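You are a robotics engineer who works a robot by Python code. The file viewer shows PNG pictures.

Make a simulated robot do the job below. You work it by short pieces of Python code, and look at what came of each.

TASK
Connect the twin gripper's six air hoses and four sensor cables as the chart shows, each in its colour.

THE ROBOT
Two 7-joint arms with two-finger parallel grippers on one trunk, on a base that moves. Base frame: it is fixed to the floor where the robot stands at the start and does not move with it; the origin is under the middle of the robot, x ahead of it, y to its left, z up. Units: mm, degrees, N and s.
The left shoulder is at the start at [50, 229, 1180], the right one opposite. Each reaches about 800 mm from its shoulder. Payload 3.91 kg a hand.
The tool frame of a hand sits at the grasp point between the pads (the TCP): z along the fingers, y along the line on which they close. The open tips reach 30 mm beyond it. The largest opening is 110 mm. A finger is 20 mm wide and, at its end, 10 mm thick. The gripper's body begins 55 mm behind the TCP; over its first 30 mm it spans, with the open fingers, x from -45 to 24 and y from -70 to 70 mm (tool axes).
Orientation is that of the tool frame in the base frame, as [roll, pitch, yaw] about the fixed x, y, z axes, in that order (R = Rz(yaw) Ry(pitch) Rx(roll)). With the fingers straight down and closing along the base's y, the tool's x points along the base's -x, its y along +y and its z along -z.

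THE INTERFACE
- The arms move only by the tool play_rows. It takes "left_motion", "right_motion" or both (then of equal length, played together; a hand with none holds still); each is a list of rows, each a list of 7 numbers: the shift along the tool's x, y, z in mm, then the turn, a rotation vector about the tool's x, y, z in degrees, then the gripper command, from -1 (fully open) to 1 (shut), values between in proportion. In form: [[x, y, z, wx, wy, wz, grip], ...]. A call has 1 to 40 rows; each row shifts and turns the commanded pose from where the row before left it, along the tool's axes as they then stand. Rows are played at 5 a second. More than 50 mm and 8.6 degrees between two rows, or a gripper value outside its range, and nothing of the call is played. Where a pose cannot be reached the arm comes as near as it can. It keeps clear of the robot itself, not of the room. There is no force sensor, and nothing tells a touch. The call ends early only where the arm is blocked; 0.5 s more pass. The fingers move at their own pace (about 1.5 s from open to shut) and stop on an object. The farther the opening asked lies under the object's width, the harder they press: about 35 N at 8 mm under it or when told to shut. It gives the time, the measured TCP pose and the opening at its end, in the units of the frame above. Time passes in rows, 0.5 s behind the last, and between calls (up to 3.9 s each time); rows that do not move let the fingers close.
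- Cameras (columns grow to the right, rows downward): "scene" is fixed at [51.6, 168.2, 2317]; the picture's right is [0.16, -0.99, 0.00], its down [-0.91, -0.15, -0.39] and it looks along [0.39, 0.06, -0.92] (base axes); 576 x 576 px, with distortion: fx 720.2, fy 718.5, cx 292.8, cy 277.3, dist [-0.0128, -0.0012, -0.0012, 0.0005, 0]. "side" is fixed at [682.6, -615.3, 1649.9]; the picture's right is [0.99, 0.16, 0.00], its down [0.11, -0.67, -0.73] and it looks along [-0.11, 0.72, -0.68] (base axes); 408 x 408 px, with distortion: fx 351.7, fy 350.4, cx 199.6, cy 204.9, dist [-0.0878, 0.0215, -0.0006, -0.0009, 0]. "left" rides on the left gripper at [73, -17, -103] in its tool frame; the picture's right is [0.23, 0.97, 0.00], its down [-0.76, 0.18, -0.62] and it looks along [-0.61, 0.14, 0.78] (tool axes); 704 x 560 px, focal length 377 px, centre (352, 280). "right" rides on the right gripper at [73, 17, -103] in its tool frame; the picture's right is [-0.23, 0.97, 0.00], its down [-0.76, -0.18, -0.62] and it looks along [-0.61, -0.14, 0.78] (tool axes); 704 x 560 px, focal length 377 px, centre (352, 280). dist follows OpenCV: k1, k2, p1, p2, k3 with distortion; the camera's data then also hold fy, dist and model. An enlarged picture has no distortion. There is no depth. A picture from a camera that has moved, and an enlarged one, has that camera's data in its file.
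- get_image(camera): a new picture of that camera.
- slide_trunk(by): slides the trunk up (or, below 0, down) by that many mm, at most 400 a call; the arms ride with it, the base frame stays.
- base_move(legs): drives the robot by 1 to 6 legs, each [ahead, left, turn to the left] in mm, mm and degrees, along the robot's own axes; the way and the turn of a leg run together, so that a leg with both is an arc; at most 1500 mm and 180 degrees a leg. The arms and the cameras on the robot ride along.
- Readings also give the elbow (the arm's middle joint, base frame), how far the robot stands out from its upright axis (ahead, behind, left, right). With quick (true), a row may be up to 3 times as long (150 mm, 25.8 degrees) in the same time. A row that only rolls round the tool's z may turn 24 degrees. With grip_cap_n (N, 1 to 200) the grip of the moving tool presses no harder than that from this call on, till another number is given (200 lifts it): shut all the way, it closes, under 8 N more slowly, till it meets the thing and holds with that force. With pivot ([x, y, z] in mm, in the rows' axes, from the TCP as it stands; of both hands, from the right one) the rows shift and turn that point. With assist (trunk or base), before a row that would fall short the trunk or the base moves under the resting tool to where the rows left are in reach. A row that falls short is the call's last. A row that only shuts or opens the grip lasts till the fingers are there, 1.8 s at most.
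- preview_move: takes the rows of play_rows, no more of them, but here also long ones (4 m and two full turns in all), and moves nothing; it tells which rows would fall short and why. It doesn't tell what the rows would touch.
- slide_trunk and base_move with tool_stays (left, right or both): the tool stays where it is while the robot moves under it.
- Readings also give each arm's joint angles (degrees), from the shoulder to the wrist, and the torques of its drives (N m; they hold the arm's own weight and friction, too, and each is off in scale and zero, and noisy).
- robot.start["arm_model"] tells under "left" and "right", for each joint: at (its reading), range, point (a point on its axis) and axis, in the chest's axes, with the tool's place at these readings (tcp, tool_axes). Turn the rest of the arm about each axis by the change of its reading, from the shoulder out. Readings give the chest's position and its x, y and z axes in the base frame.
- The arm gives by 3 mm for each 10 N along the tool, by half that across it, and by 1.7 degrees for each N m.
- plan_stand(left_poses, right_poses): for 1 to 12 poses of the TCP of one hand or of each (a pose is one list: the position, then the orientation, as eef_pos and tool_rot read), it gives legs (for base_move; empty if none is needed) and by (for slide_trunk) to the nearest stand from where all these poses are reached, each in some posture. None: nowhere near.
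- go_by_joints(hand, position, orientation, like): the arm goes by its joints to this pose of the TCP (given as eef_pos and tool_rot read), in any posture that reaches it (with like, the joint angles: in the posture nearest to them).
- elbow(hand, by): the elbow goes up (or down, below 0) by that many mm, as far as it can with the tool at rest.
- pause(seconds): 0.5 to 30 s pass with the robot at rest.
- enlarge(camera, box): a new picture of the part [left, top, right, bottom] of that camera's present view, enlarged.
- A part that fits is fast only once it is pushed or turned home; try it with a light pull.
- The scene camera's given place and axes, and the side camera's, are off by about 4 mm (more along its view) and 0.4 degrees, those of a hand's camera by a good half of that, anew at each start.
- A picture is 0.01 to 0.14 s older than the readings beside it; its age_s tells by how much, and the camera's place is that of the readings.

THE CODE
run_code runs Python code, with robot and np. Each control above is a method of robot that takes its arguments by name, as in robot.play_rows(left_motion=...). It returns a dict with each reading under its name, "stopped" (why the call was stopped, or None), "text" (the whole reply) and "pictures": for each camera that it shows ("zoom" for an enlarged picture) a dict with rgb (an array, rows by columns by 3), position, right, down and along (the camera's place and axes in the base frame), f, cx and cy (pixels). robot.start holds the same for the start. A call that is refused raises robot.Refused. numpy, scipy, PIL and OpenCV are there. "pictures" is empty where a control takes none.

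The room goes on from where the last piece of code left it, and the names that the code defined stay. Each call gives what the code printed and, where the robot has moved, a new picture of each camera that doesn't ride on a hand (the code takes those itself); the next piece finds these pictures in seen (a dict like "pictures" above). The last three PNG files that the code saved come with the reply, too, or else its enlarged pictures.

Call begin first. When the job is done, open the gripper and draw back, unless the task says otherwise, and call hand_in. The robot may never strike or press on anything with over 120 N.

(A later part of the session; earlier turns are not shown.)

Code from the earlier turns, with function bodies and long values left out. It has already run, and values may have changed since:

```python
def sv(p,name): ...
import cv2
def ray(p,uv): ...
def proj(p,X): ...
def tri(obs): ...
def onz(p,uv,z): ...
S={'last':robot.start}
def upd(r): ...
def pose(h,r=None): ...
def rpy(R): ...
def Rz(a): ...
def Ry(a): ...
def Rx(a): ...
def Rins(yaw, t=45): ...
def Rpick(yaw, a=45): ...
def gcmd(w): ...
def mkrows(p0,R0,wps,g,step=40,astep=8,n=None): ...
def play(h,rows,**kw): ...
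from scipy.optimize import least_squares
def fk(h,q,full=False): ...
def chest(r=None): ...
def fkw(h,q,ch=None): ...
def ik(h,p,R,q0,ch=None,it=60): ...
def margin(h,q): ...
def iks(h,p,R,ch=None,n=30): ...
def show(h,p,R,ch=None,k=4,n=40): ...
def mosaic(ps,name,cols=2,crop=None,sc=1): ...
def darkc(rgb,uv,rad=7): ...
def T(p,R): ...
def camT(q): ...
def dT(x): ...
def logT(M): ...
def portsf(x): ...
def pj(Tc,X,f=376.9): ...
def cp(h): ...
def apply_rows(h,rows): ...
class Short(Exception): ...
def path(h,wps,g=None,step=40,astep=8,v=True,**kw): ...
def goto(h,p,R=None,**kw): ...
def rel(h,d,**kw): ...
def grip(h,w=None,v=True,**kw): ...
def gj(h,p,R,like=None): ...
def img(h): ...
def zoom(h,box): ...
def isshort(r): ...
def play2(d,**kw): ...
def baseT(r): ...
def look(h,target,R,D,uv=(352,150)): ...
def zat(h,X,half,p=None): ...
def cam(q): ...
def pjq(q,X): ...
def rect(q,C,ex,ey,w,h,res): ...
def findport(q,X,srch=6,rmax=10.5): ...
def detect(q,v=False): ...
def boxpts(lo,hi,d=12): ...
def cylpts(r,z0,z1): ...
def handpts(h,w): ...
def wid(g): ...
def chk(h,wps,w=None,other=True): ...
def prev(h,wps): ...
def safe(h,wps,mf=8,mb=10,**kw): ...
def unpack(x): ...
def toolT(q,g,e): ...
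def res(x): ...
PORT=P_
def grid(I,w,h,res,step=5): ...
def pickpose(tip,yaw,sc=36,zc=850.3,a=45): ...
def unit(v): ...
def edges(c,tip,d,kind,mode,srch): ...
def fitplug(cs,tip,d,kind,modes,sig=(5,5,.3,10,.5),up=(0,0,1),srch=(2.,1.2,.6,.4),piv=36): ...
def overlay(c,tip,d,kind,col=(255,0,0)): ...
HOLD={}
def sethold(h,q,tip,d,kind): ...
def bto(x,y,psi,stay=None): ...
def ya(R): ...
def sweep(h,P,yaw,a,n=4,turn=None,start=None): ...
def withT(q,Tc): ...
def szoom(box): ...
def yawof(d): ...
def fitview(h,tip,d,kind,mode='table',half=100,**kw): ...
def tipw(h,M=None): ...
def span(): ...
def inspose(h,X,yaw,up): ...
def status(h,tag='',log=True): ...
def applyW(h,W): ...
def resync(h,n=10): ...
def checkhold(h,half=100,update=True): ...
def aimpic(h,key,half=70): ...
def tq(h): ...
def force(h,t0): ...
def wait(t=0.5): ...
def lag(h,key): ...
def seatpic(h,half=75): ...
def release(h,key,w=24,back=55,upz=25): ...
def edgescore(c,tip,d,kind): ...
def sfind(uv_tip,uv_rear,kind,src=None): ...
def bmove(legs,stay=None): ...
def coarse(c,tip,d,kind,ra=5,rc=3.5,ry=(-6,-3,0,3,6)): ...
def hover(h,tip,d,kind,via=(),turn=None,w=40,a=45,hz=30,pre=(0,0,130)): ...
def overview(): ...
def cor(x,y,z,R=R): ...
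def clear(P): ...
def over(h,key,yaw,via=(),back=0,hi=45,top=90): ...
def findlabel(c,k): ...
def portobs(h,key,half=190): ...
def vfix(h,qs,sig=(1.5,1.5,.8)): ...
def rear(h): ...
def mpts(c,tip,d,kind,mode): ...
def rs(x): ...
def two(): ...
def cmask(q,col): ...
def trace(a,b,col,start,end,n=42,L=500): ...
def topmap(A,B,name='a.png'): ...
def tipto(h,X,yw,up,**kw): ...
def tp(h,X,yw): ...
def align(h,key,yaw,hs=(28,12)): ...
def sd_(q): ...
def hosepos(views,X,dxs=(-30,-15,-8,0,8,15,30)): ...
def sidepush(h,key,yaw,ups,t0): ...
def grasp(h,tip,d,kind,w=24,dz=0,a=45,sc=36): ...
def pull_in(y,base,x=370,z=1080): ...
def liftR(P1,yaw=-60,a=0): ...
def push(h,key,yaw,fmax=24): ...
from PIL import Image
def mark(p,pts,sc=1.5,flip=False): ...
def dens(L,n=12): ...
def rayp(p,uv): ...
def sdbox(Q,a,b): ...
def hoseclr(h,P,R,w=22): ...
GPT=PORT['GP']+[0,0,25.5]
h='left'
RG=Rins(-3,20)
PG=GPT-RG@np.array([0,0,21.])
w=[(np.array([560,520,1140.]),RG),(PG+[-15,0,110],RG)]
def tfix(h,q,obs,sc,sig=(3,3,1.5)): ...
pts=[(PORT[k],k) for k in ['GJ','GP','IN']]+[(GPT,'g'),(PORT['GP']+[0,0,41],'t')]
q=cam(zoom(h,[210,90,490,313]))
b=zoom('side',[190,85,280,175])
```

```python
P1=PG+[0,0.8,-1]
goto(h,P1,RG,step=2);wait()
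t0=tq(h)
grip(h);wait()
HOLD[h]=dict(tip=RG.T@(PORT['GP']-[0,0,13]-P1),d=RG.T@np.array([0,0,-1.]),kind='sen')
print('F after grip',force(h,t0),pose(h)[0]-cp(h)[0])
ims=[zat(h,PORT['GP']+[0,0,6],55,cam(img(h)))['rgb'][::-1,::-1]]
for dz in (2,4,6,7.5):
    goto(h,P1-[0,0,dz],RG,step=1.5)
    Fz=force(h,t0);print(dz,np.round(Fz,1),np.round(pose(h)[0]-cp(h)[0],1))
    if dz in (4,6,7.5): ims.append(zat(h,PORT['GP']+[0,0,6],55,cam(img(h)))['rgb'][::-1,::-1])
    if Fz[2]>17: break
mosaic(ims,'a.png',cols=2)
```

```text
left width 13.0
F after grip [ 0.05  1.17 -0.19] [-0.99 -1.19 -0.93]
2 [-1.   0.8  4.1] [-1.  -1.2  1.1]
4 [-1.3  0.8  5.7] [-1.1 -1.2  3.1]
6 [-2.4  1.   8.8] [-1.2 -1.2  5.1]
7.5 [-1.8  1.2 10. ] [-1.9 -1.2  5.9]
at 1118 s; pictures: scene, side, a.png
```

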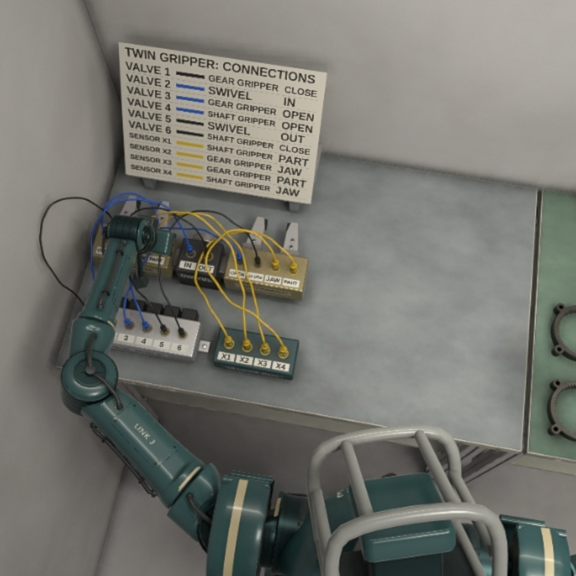

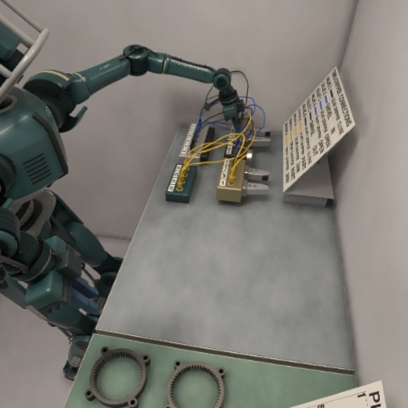

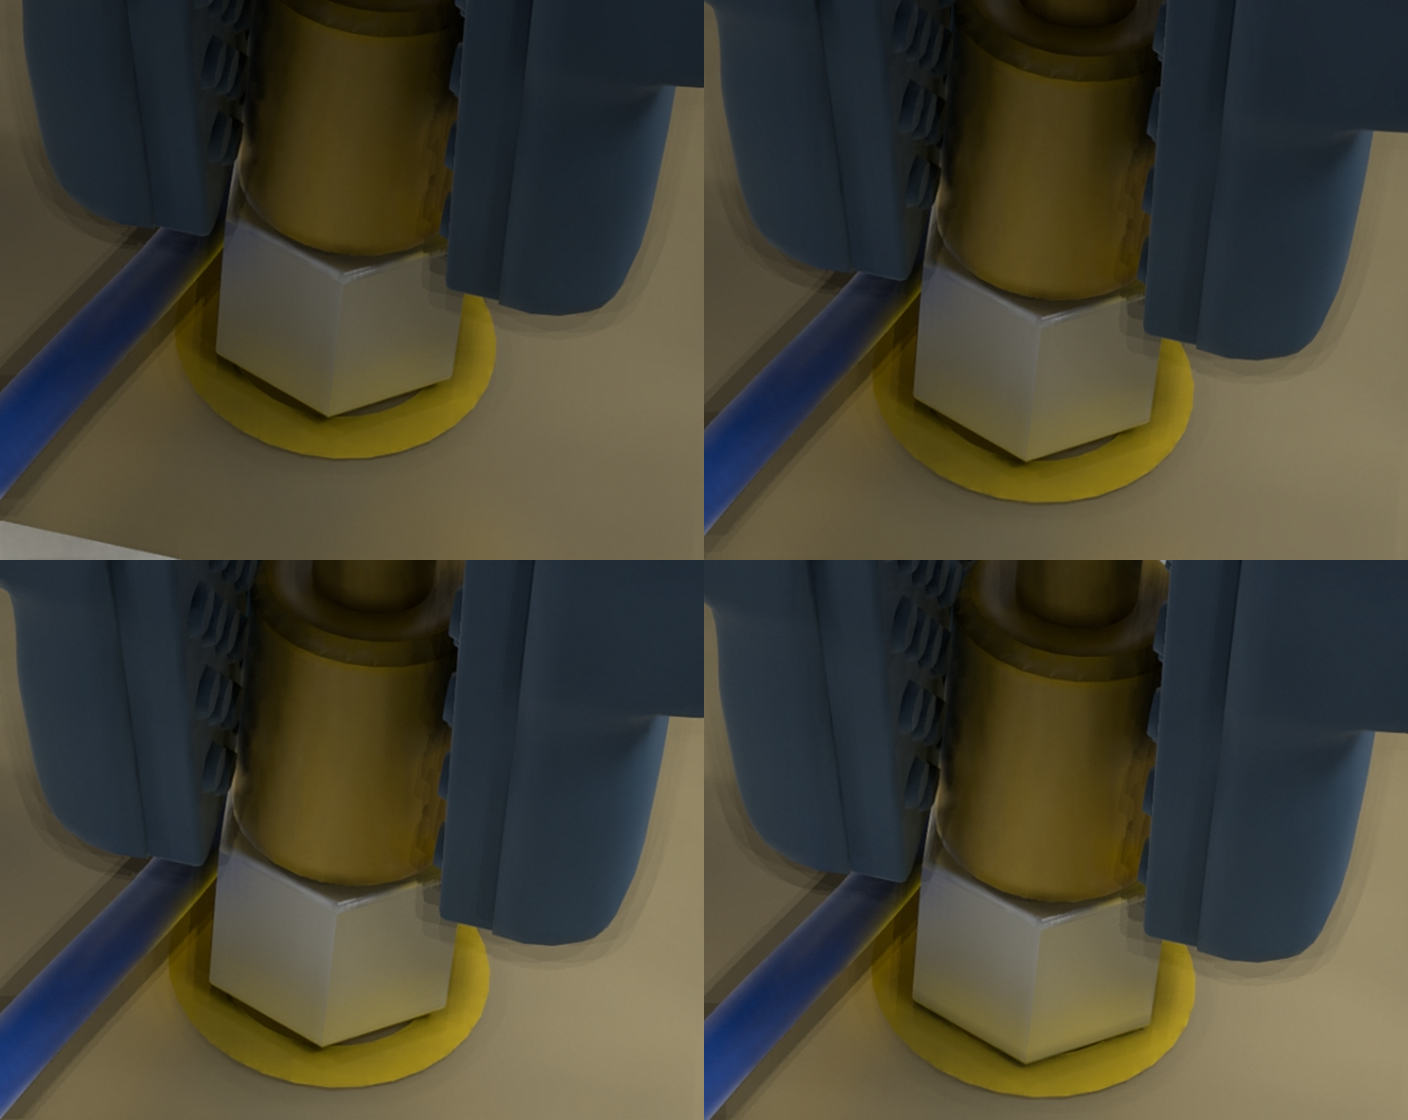

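```python
ims=[]
for dz in (9,10.5,12,13.5):
    goto(h,P1-[0,0,dz]+[0.5,0,0],RG,step=1.5)
    Fz=force(h,t0);print(dz,np.round(Fz,1),np.round(pose(h)[0]-cp(h)[0],1),np.round(pose(h)[0],1))
    ims.append(zat(h,PORT['GP']+[0,0,6-dz+2],55,cam(img(h)))['rgb'][::-1,::-1])
    if Fz[2]>17: break
mosaic(ims,'a.png',cols=2)
```

```text
9 [-4.1  0.9 11.8] [-2.7 -0.7  6.4] [646.6 556.  972.1]
10.5 [-5.1  1.  14.9] [-2.7 -0.7  7.9] [646.6 556.  972.1]
12 [-6.1  1.5 18. ] [-2.8 -0.7  9.4] [646.5 556.  972.1]
at 1120 s; pictures: scene, side, a.png
```

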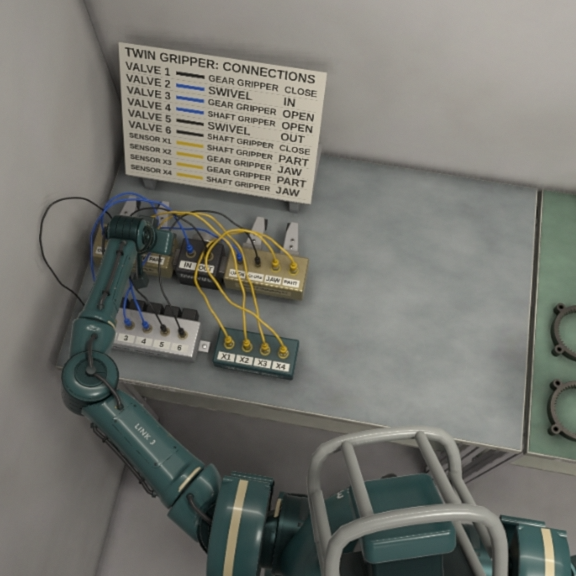

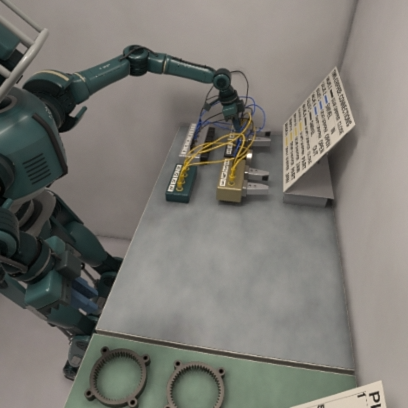

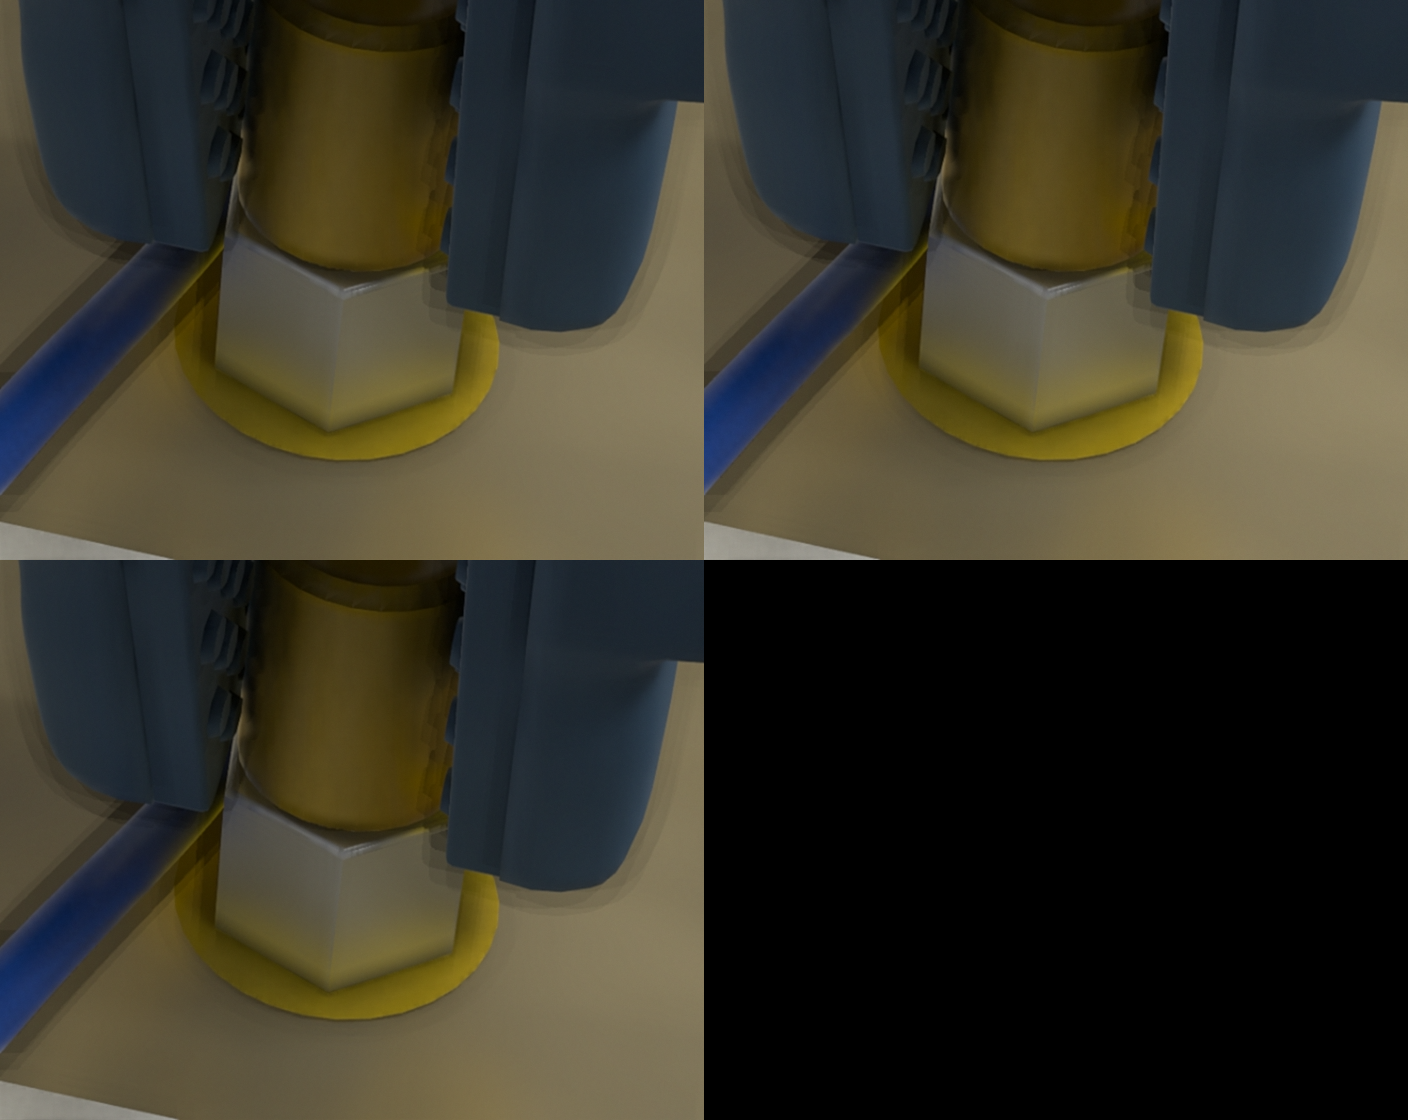

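```python
goto(h,P1-[0.5,0,3],RG,step=3);print(np.round(force(h,t0),1))
grip(h,24);HOLD.pop(h,None)
path(h,[(PG+[-2,0.8,10],RG),(PG+[-12,0.8,45],RG)],step=6)
q=img(h);Image.fromarray(q['rgb'][::-1,::-1]).save('a.png')
path(h,[(PG+[-15,0.8,120],RG)],step=12)
b=zoom('side',[190,75,280,165]);Image.fromarray(cv2.resize(b['rgb'],None,fx=2,fy=2,interpolation=cv2.INTER_CUBIC)).save('b.png')
```

```text
[0.5 0.8 1.3]
left width 24.0
at 1125 s; pictures: scene, side, a.png, b.png
```

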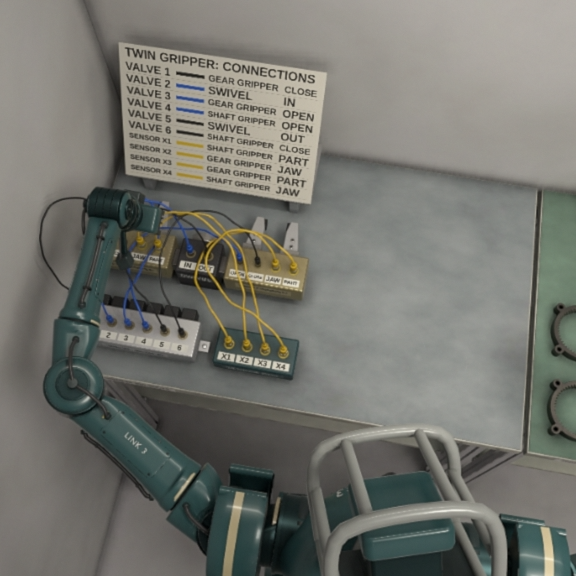

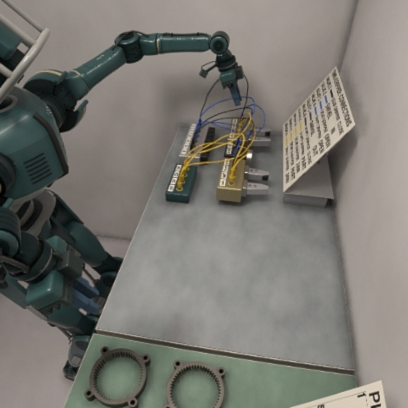

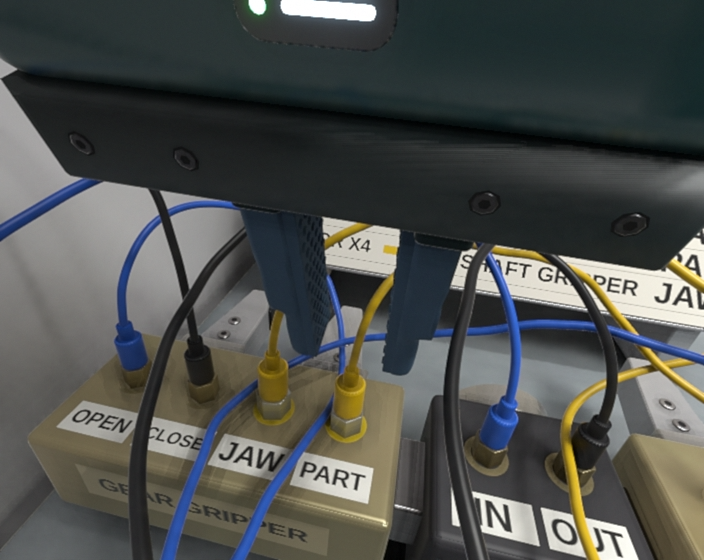

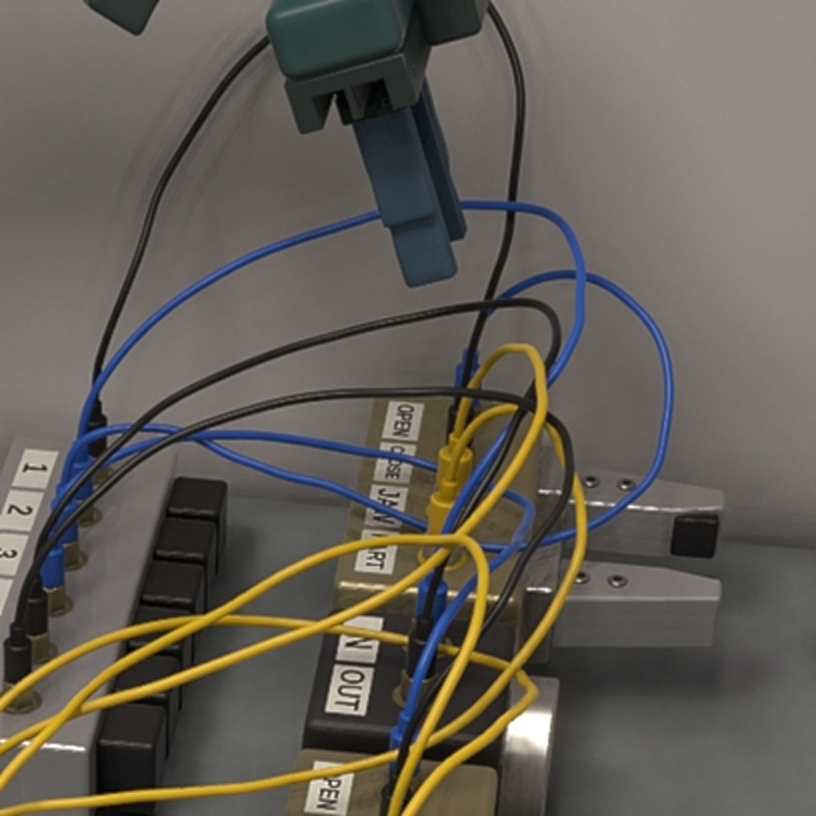

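```python
w=[(np.array([560,520,1145.]),RG),(np.array([460,470,1140.]),Rins(5,35)),(np.array([440,470,1115.]),Rins(10,45))]
print(prev(h,w))
safe(h,w,step=25)
print(S['last']['left_elbow'])
q=img(h);Image.fromarray(q['rgb'][::-1,::-1]).save('a.png')
c=cam(q);ims=[]
for k in ['GO','GC','GJ','GP','IN','OUT']:
    z=zat(h,PORT[k]+[0,0,12],32,c);ims.append(z['rgb'][::-1,::-1][:,130:574])
mosaic(ims,'b.png',cols=3)
```

```text
every row is in reach
[69.6, 576.6, 1120.6]
at 1128 s; pictures: scene, side, a.png, b.png
```

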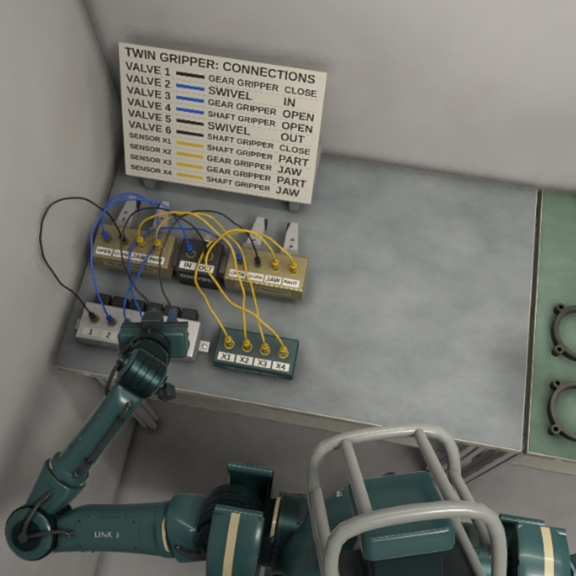

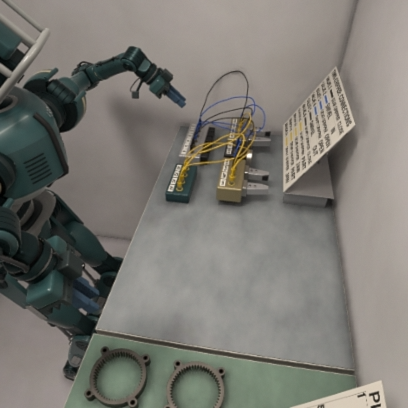

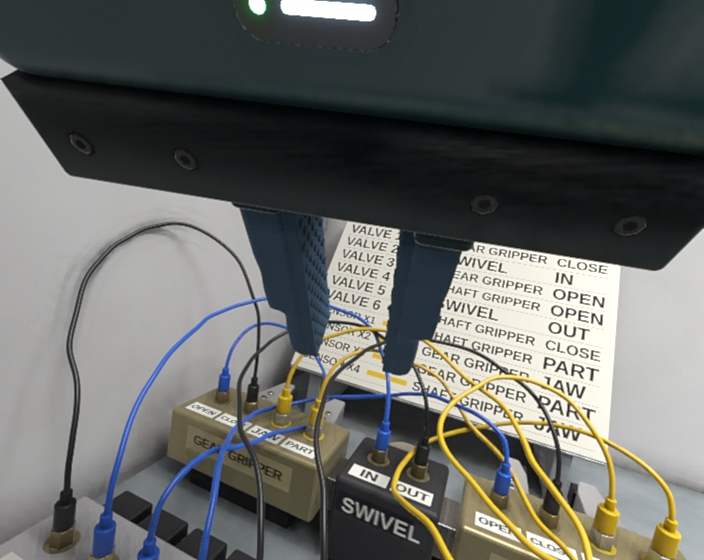

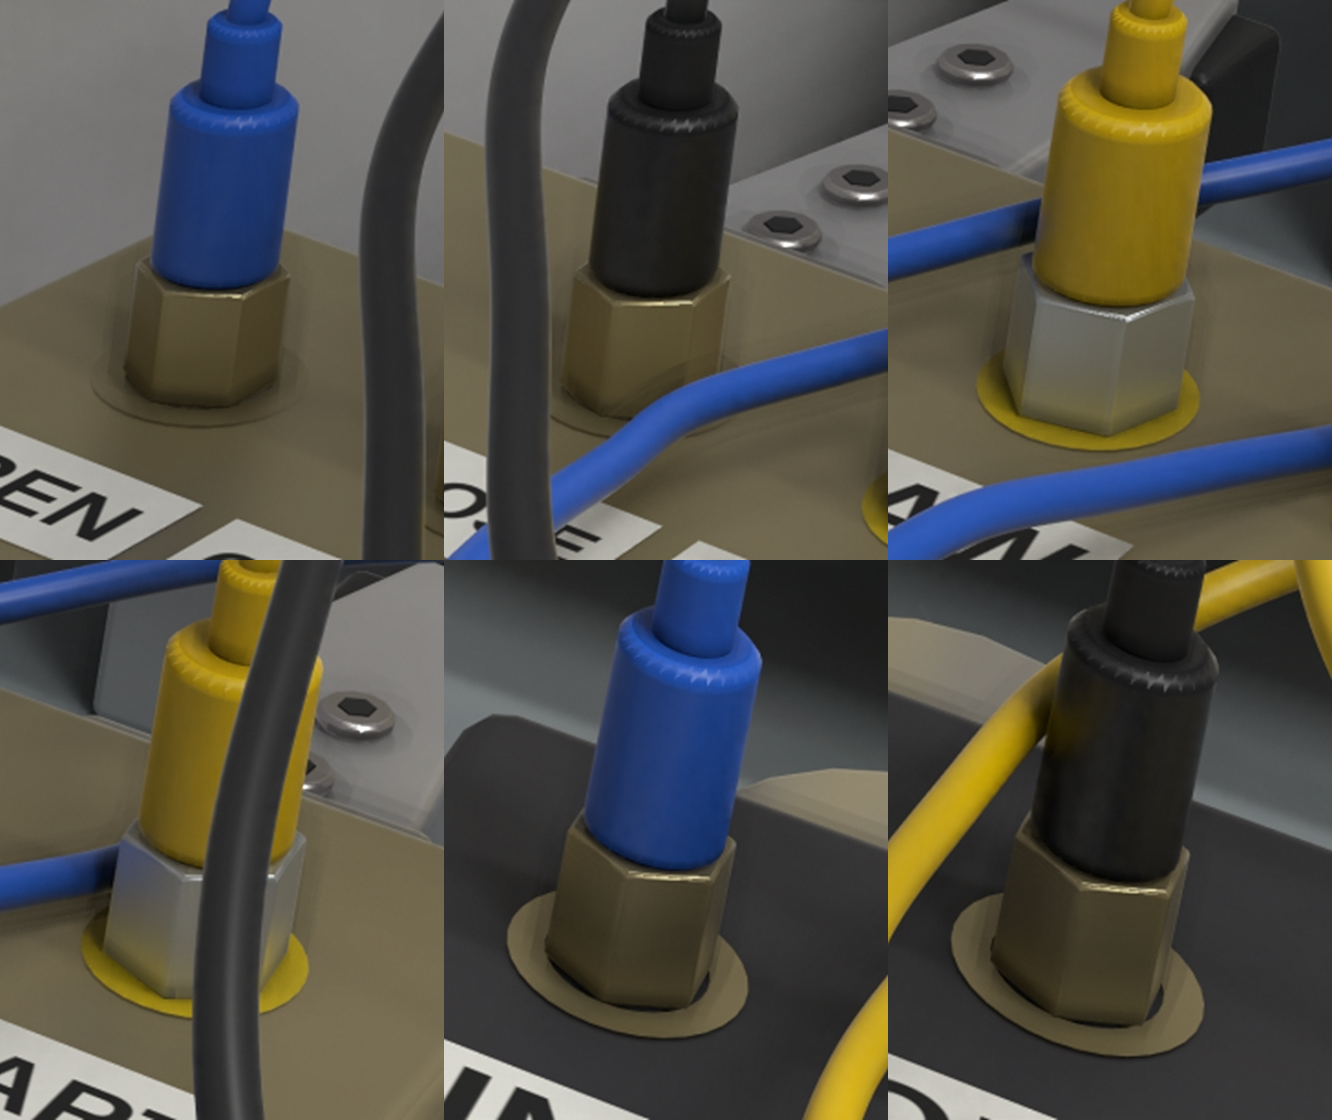

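```python
w=[(np.array([380,450,1170.]),Rins(5,25)),(np.array([330,440,1180.]),Rins(5,10))]
print(prev(h,w))
safe(h,w,step=25)
grip('left',110);grip('right',110)
wait(5)
print(S['last']['left_elbow'],pose('left')[0],pose('right')[0])
a=zoom('scene',[30,175,190,335]);b=zoom('scene',[165,200,325,360])
mosaic([a,b],'a.png',cols=2,sc=1.6)
a=zoom('scene',[30,130,330,430]);Image.fromarray(cv2.resize(a['rgb'],None,fx=1.8,fy=1.8,interpolation=cv2.INTER_CUBIC)).save('b.png')
```

```text
every row is in reach
left width 110.4
right width 109.8
[96.6, 586.6, 1196.2] [ 329.4  436.9 1178. ] [ 436.1 -319.9 1129.5]
at 1140 s; pictures: scene, side, a.png, b.png
```

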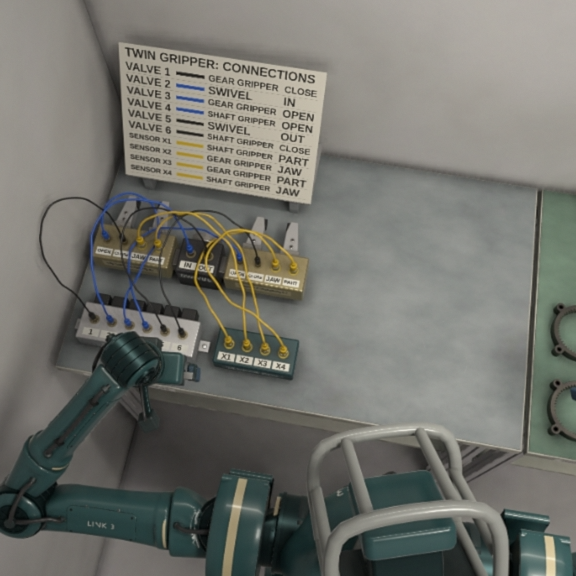

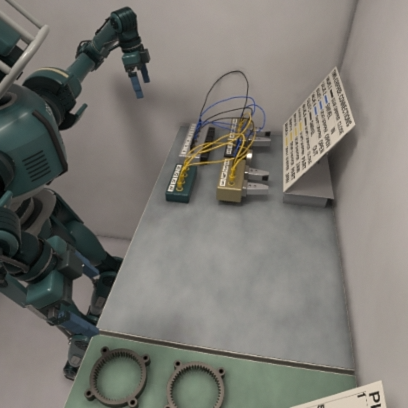

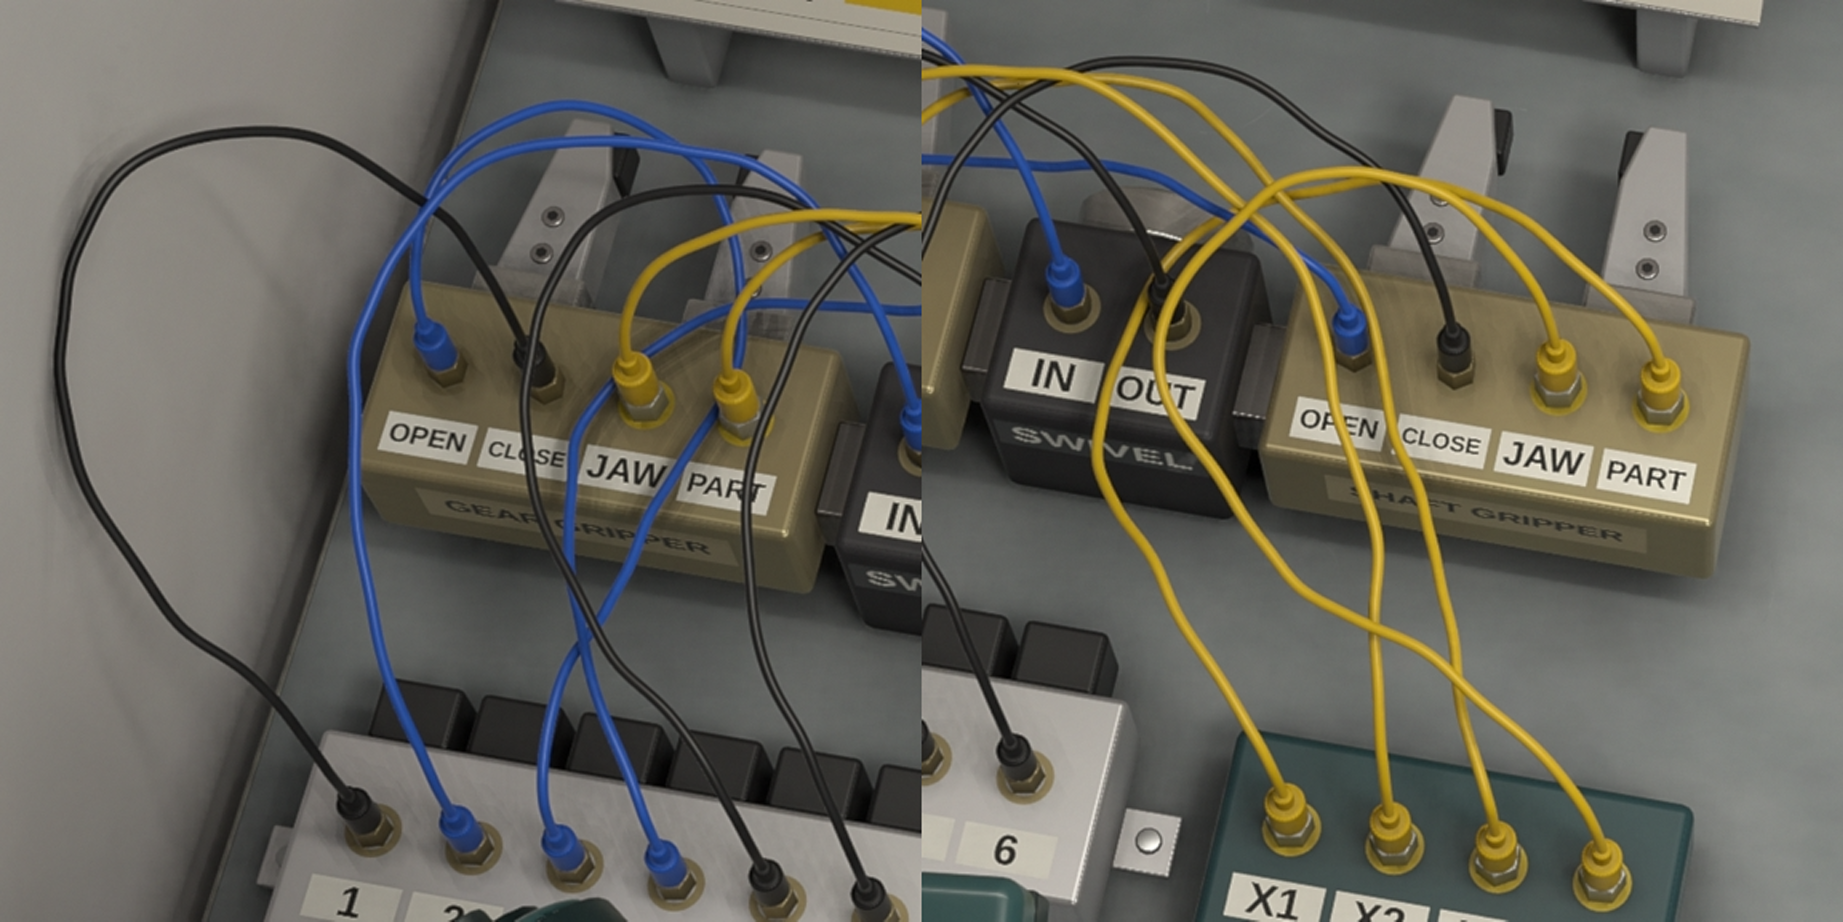

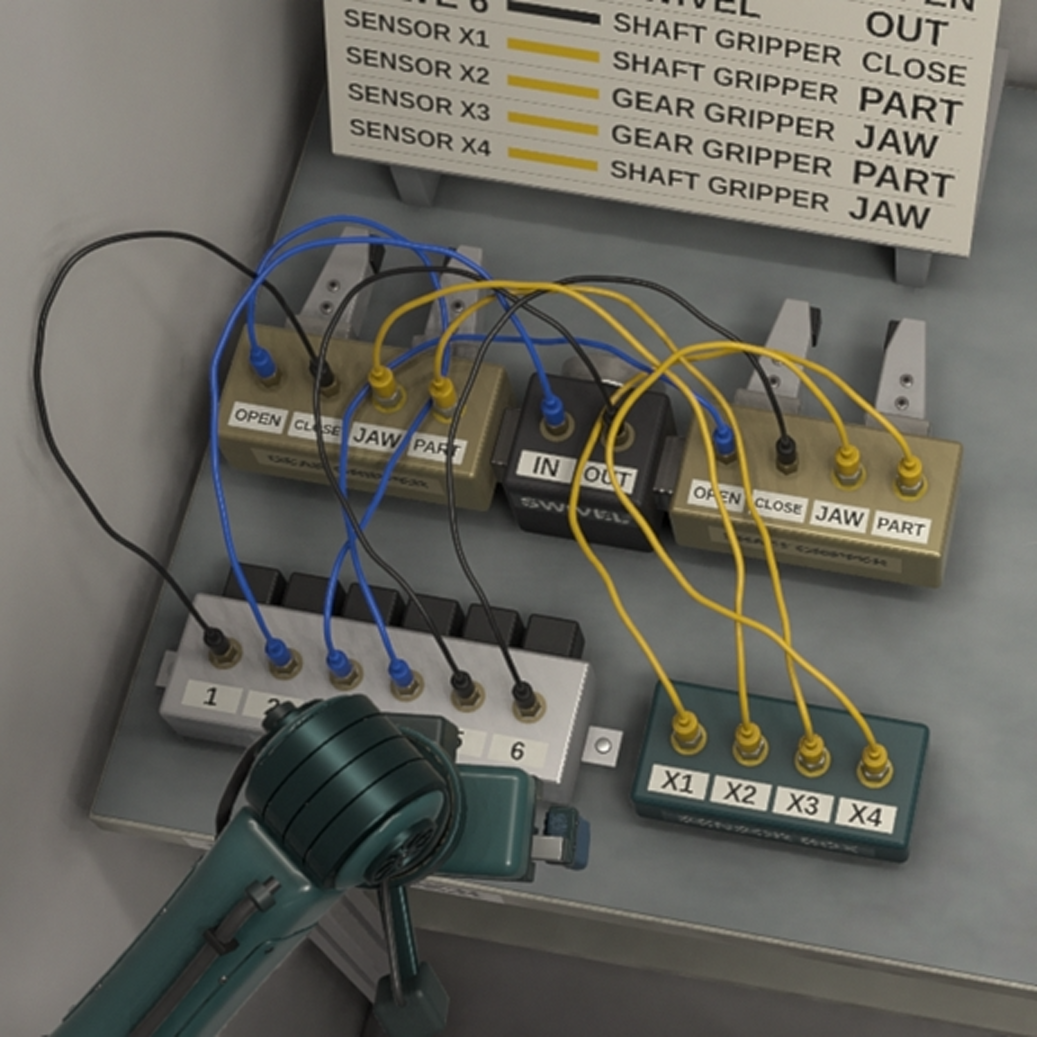

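Request:
hand_in()

```text
Handed in.
```

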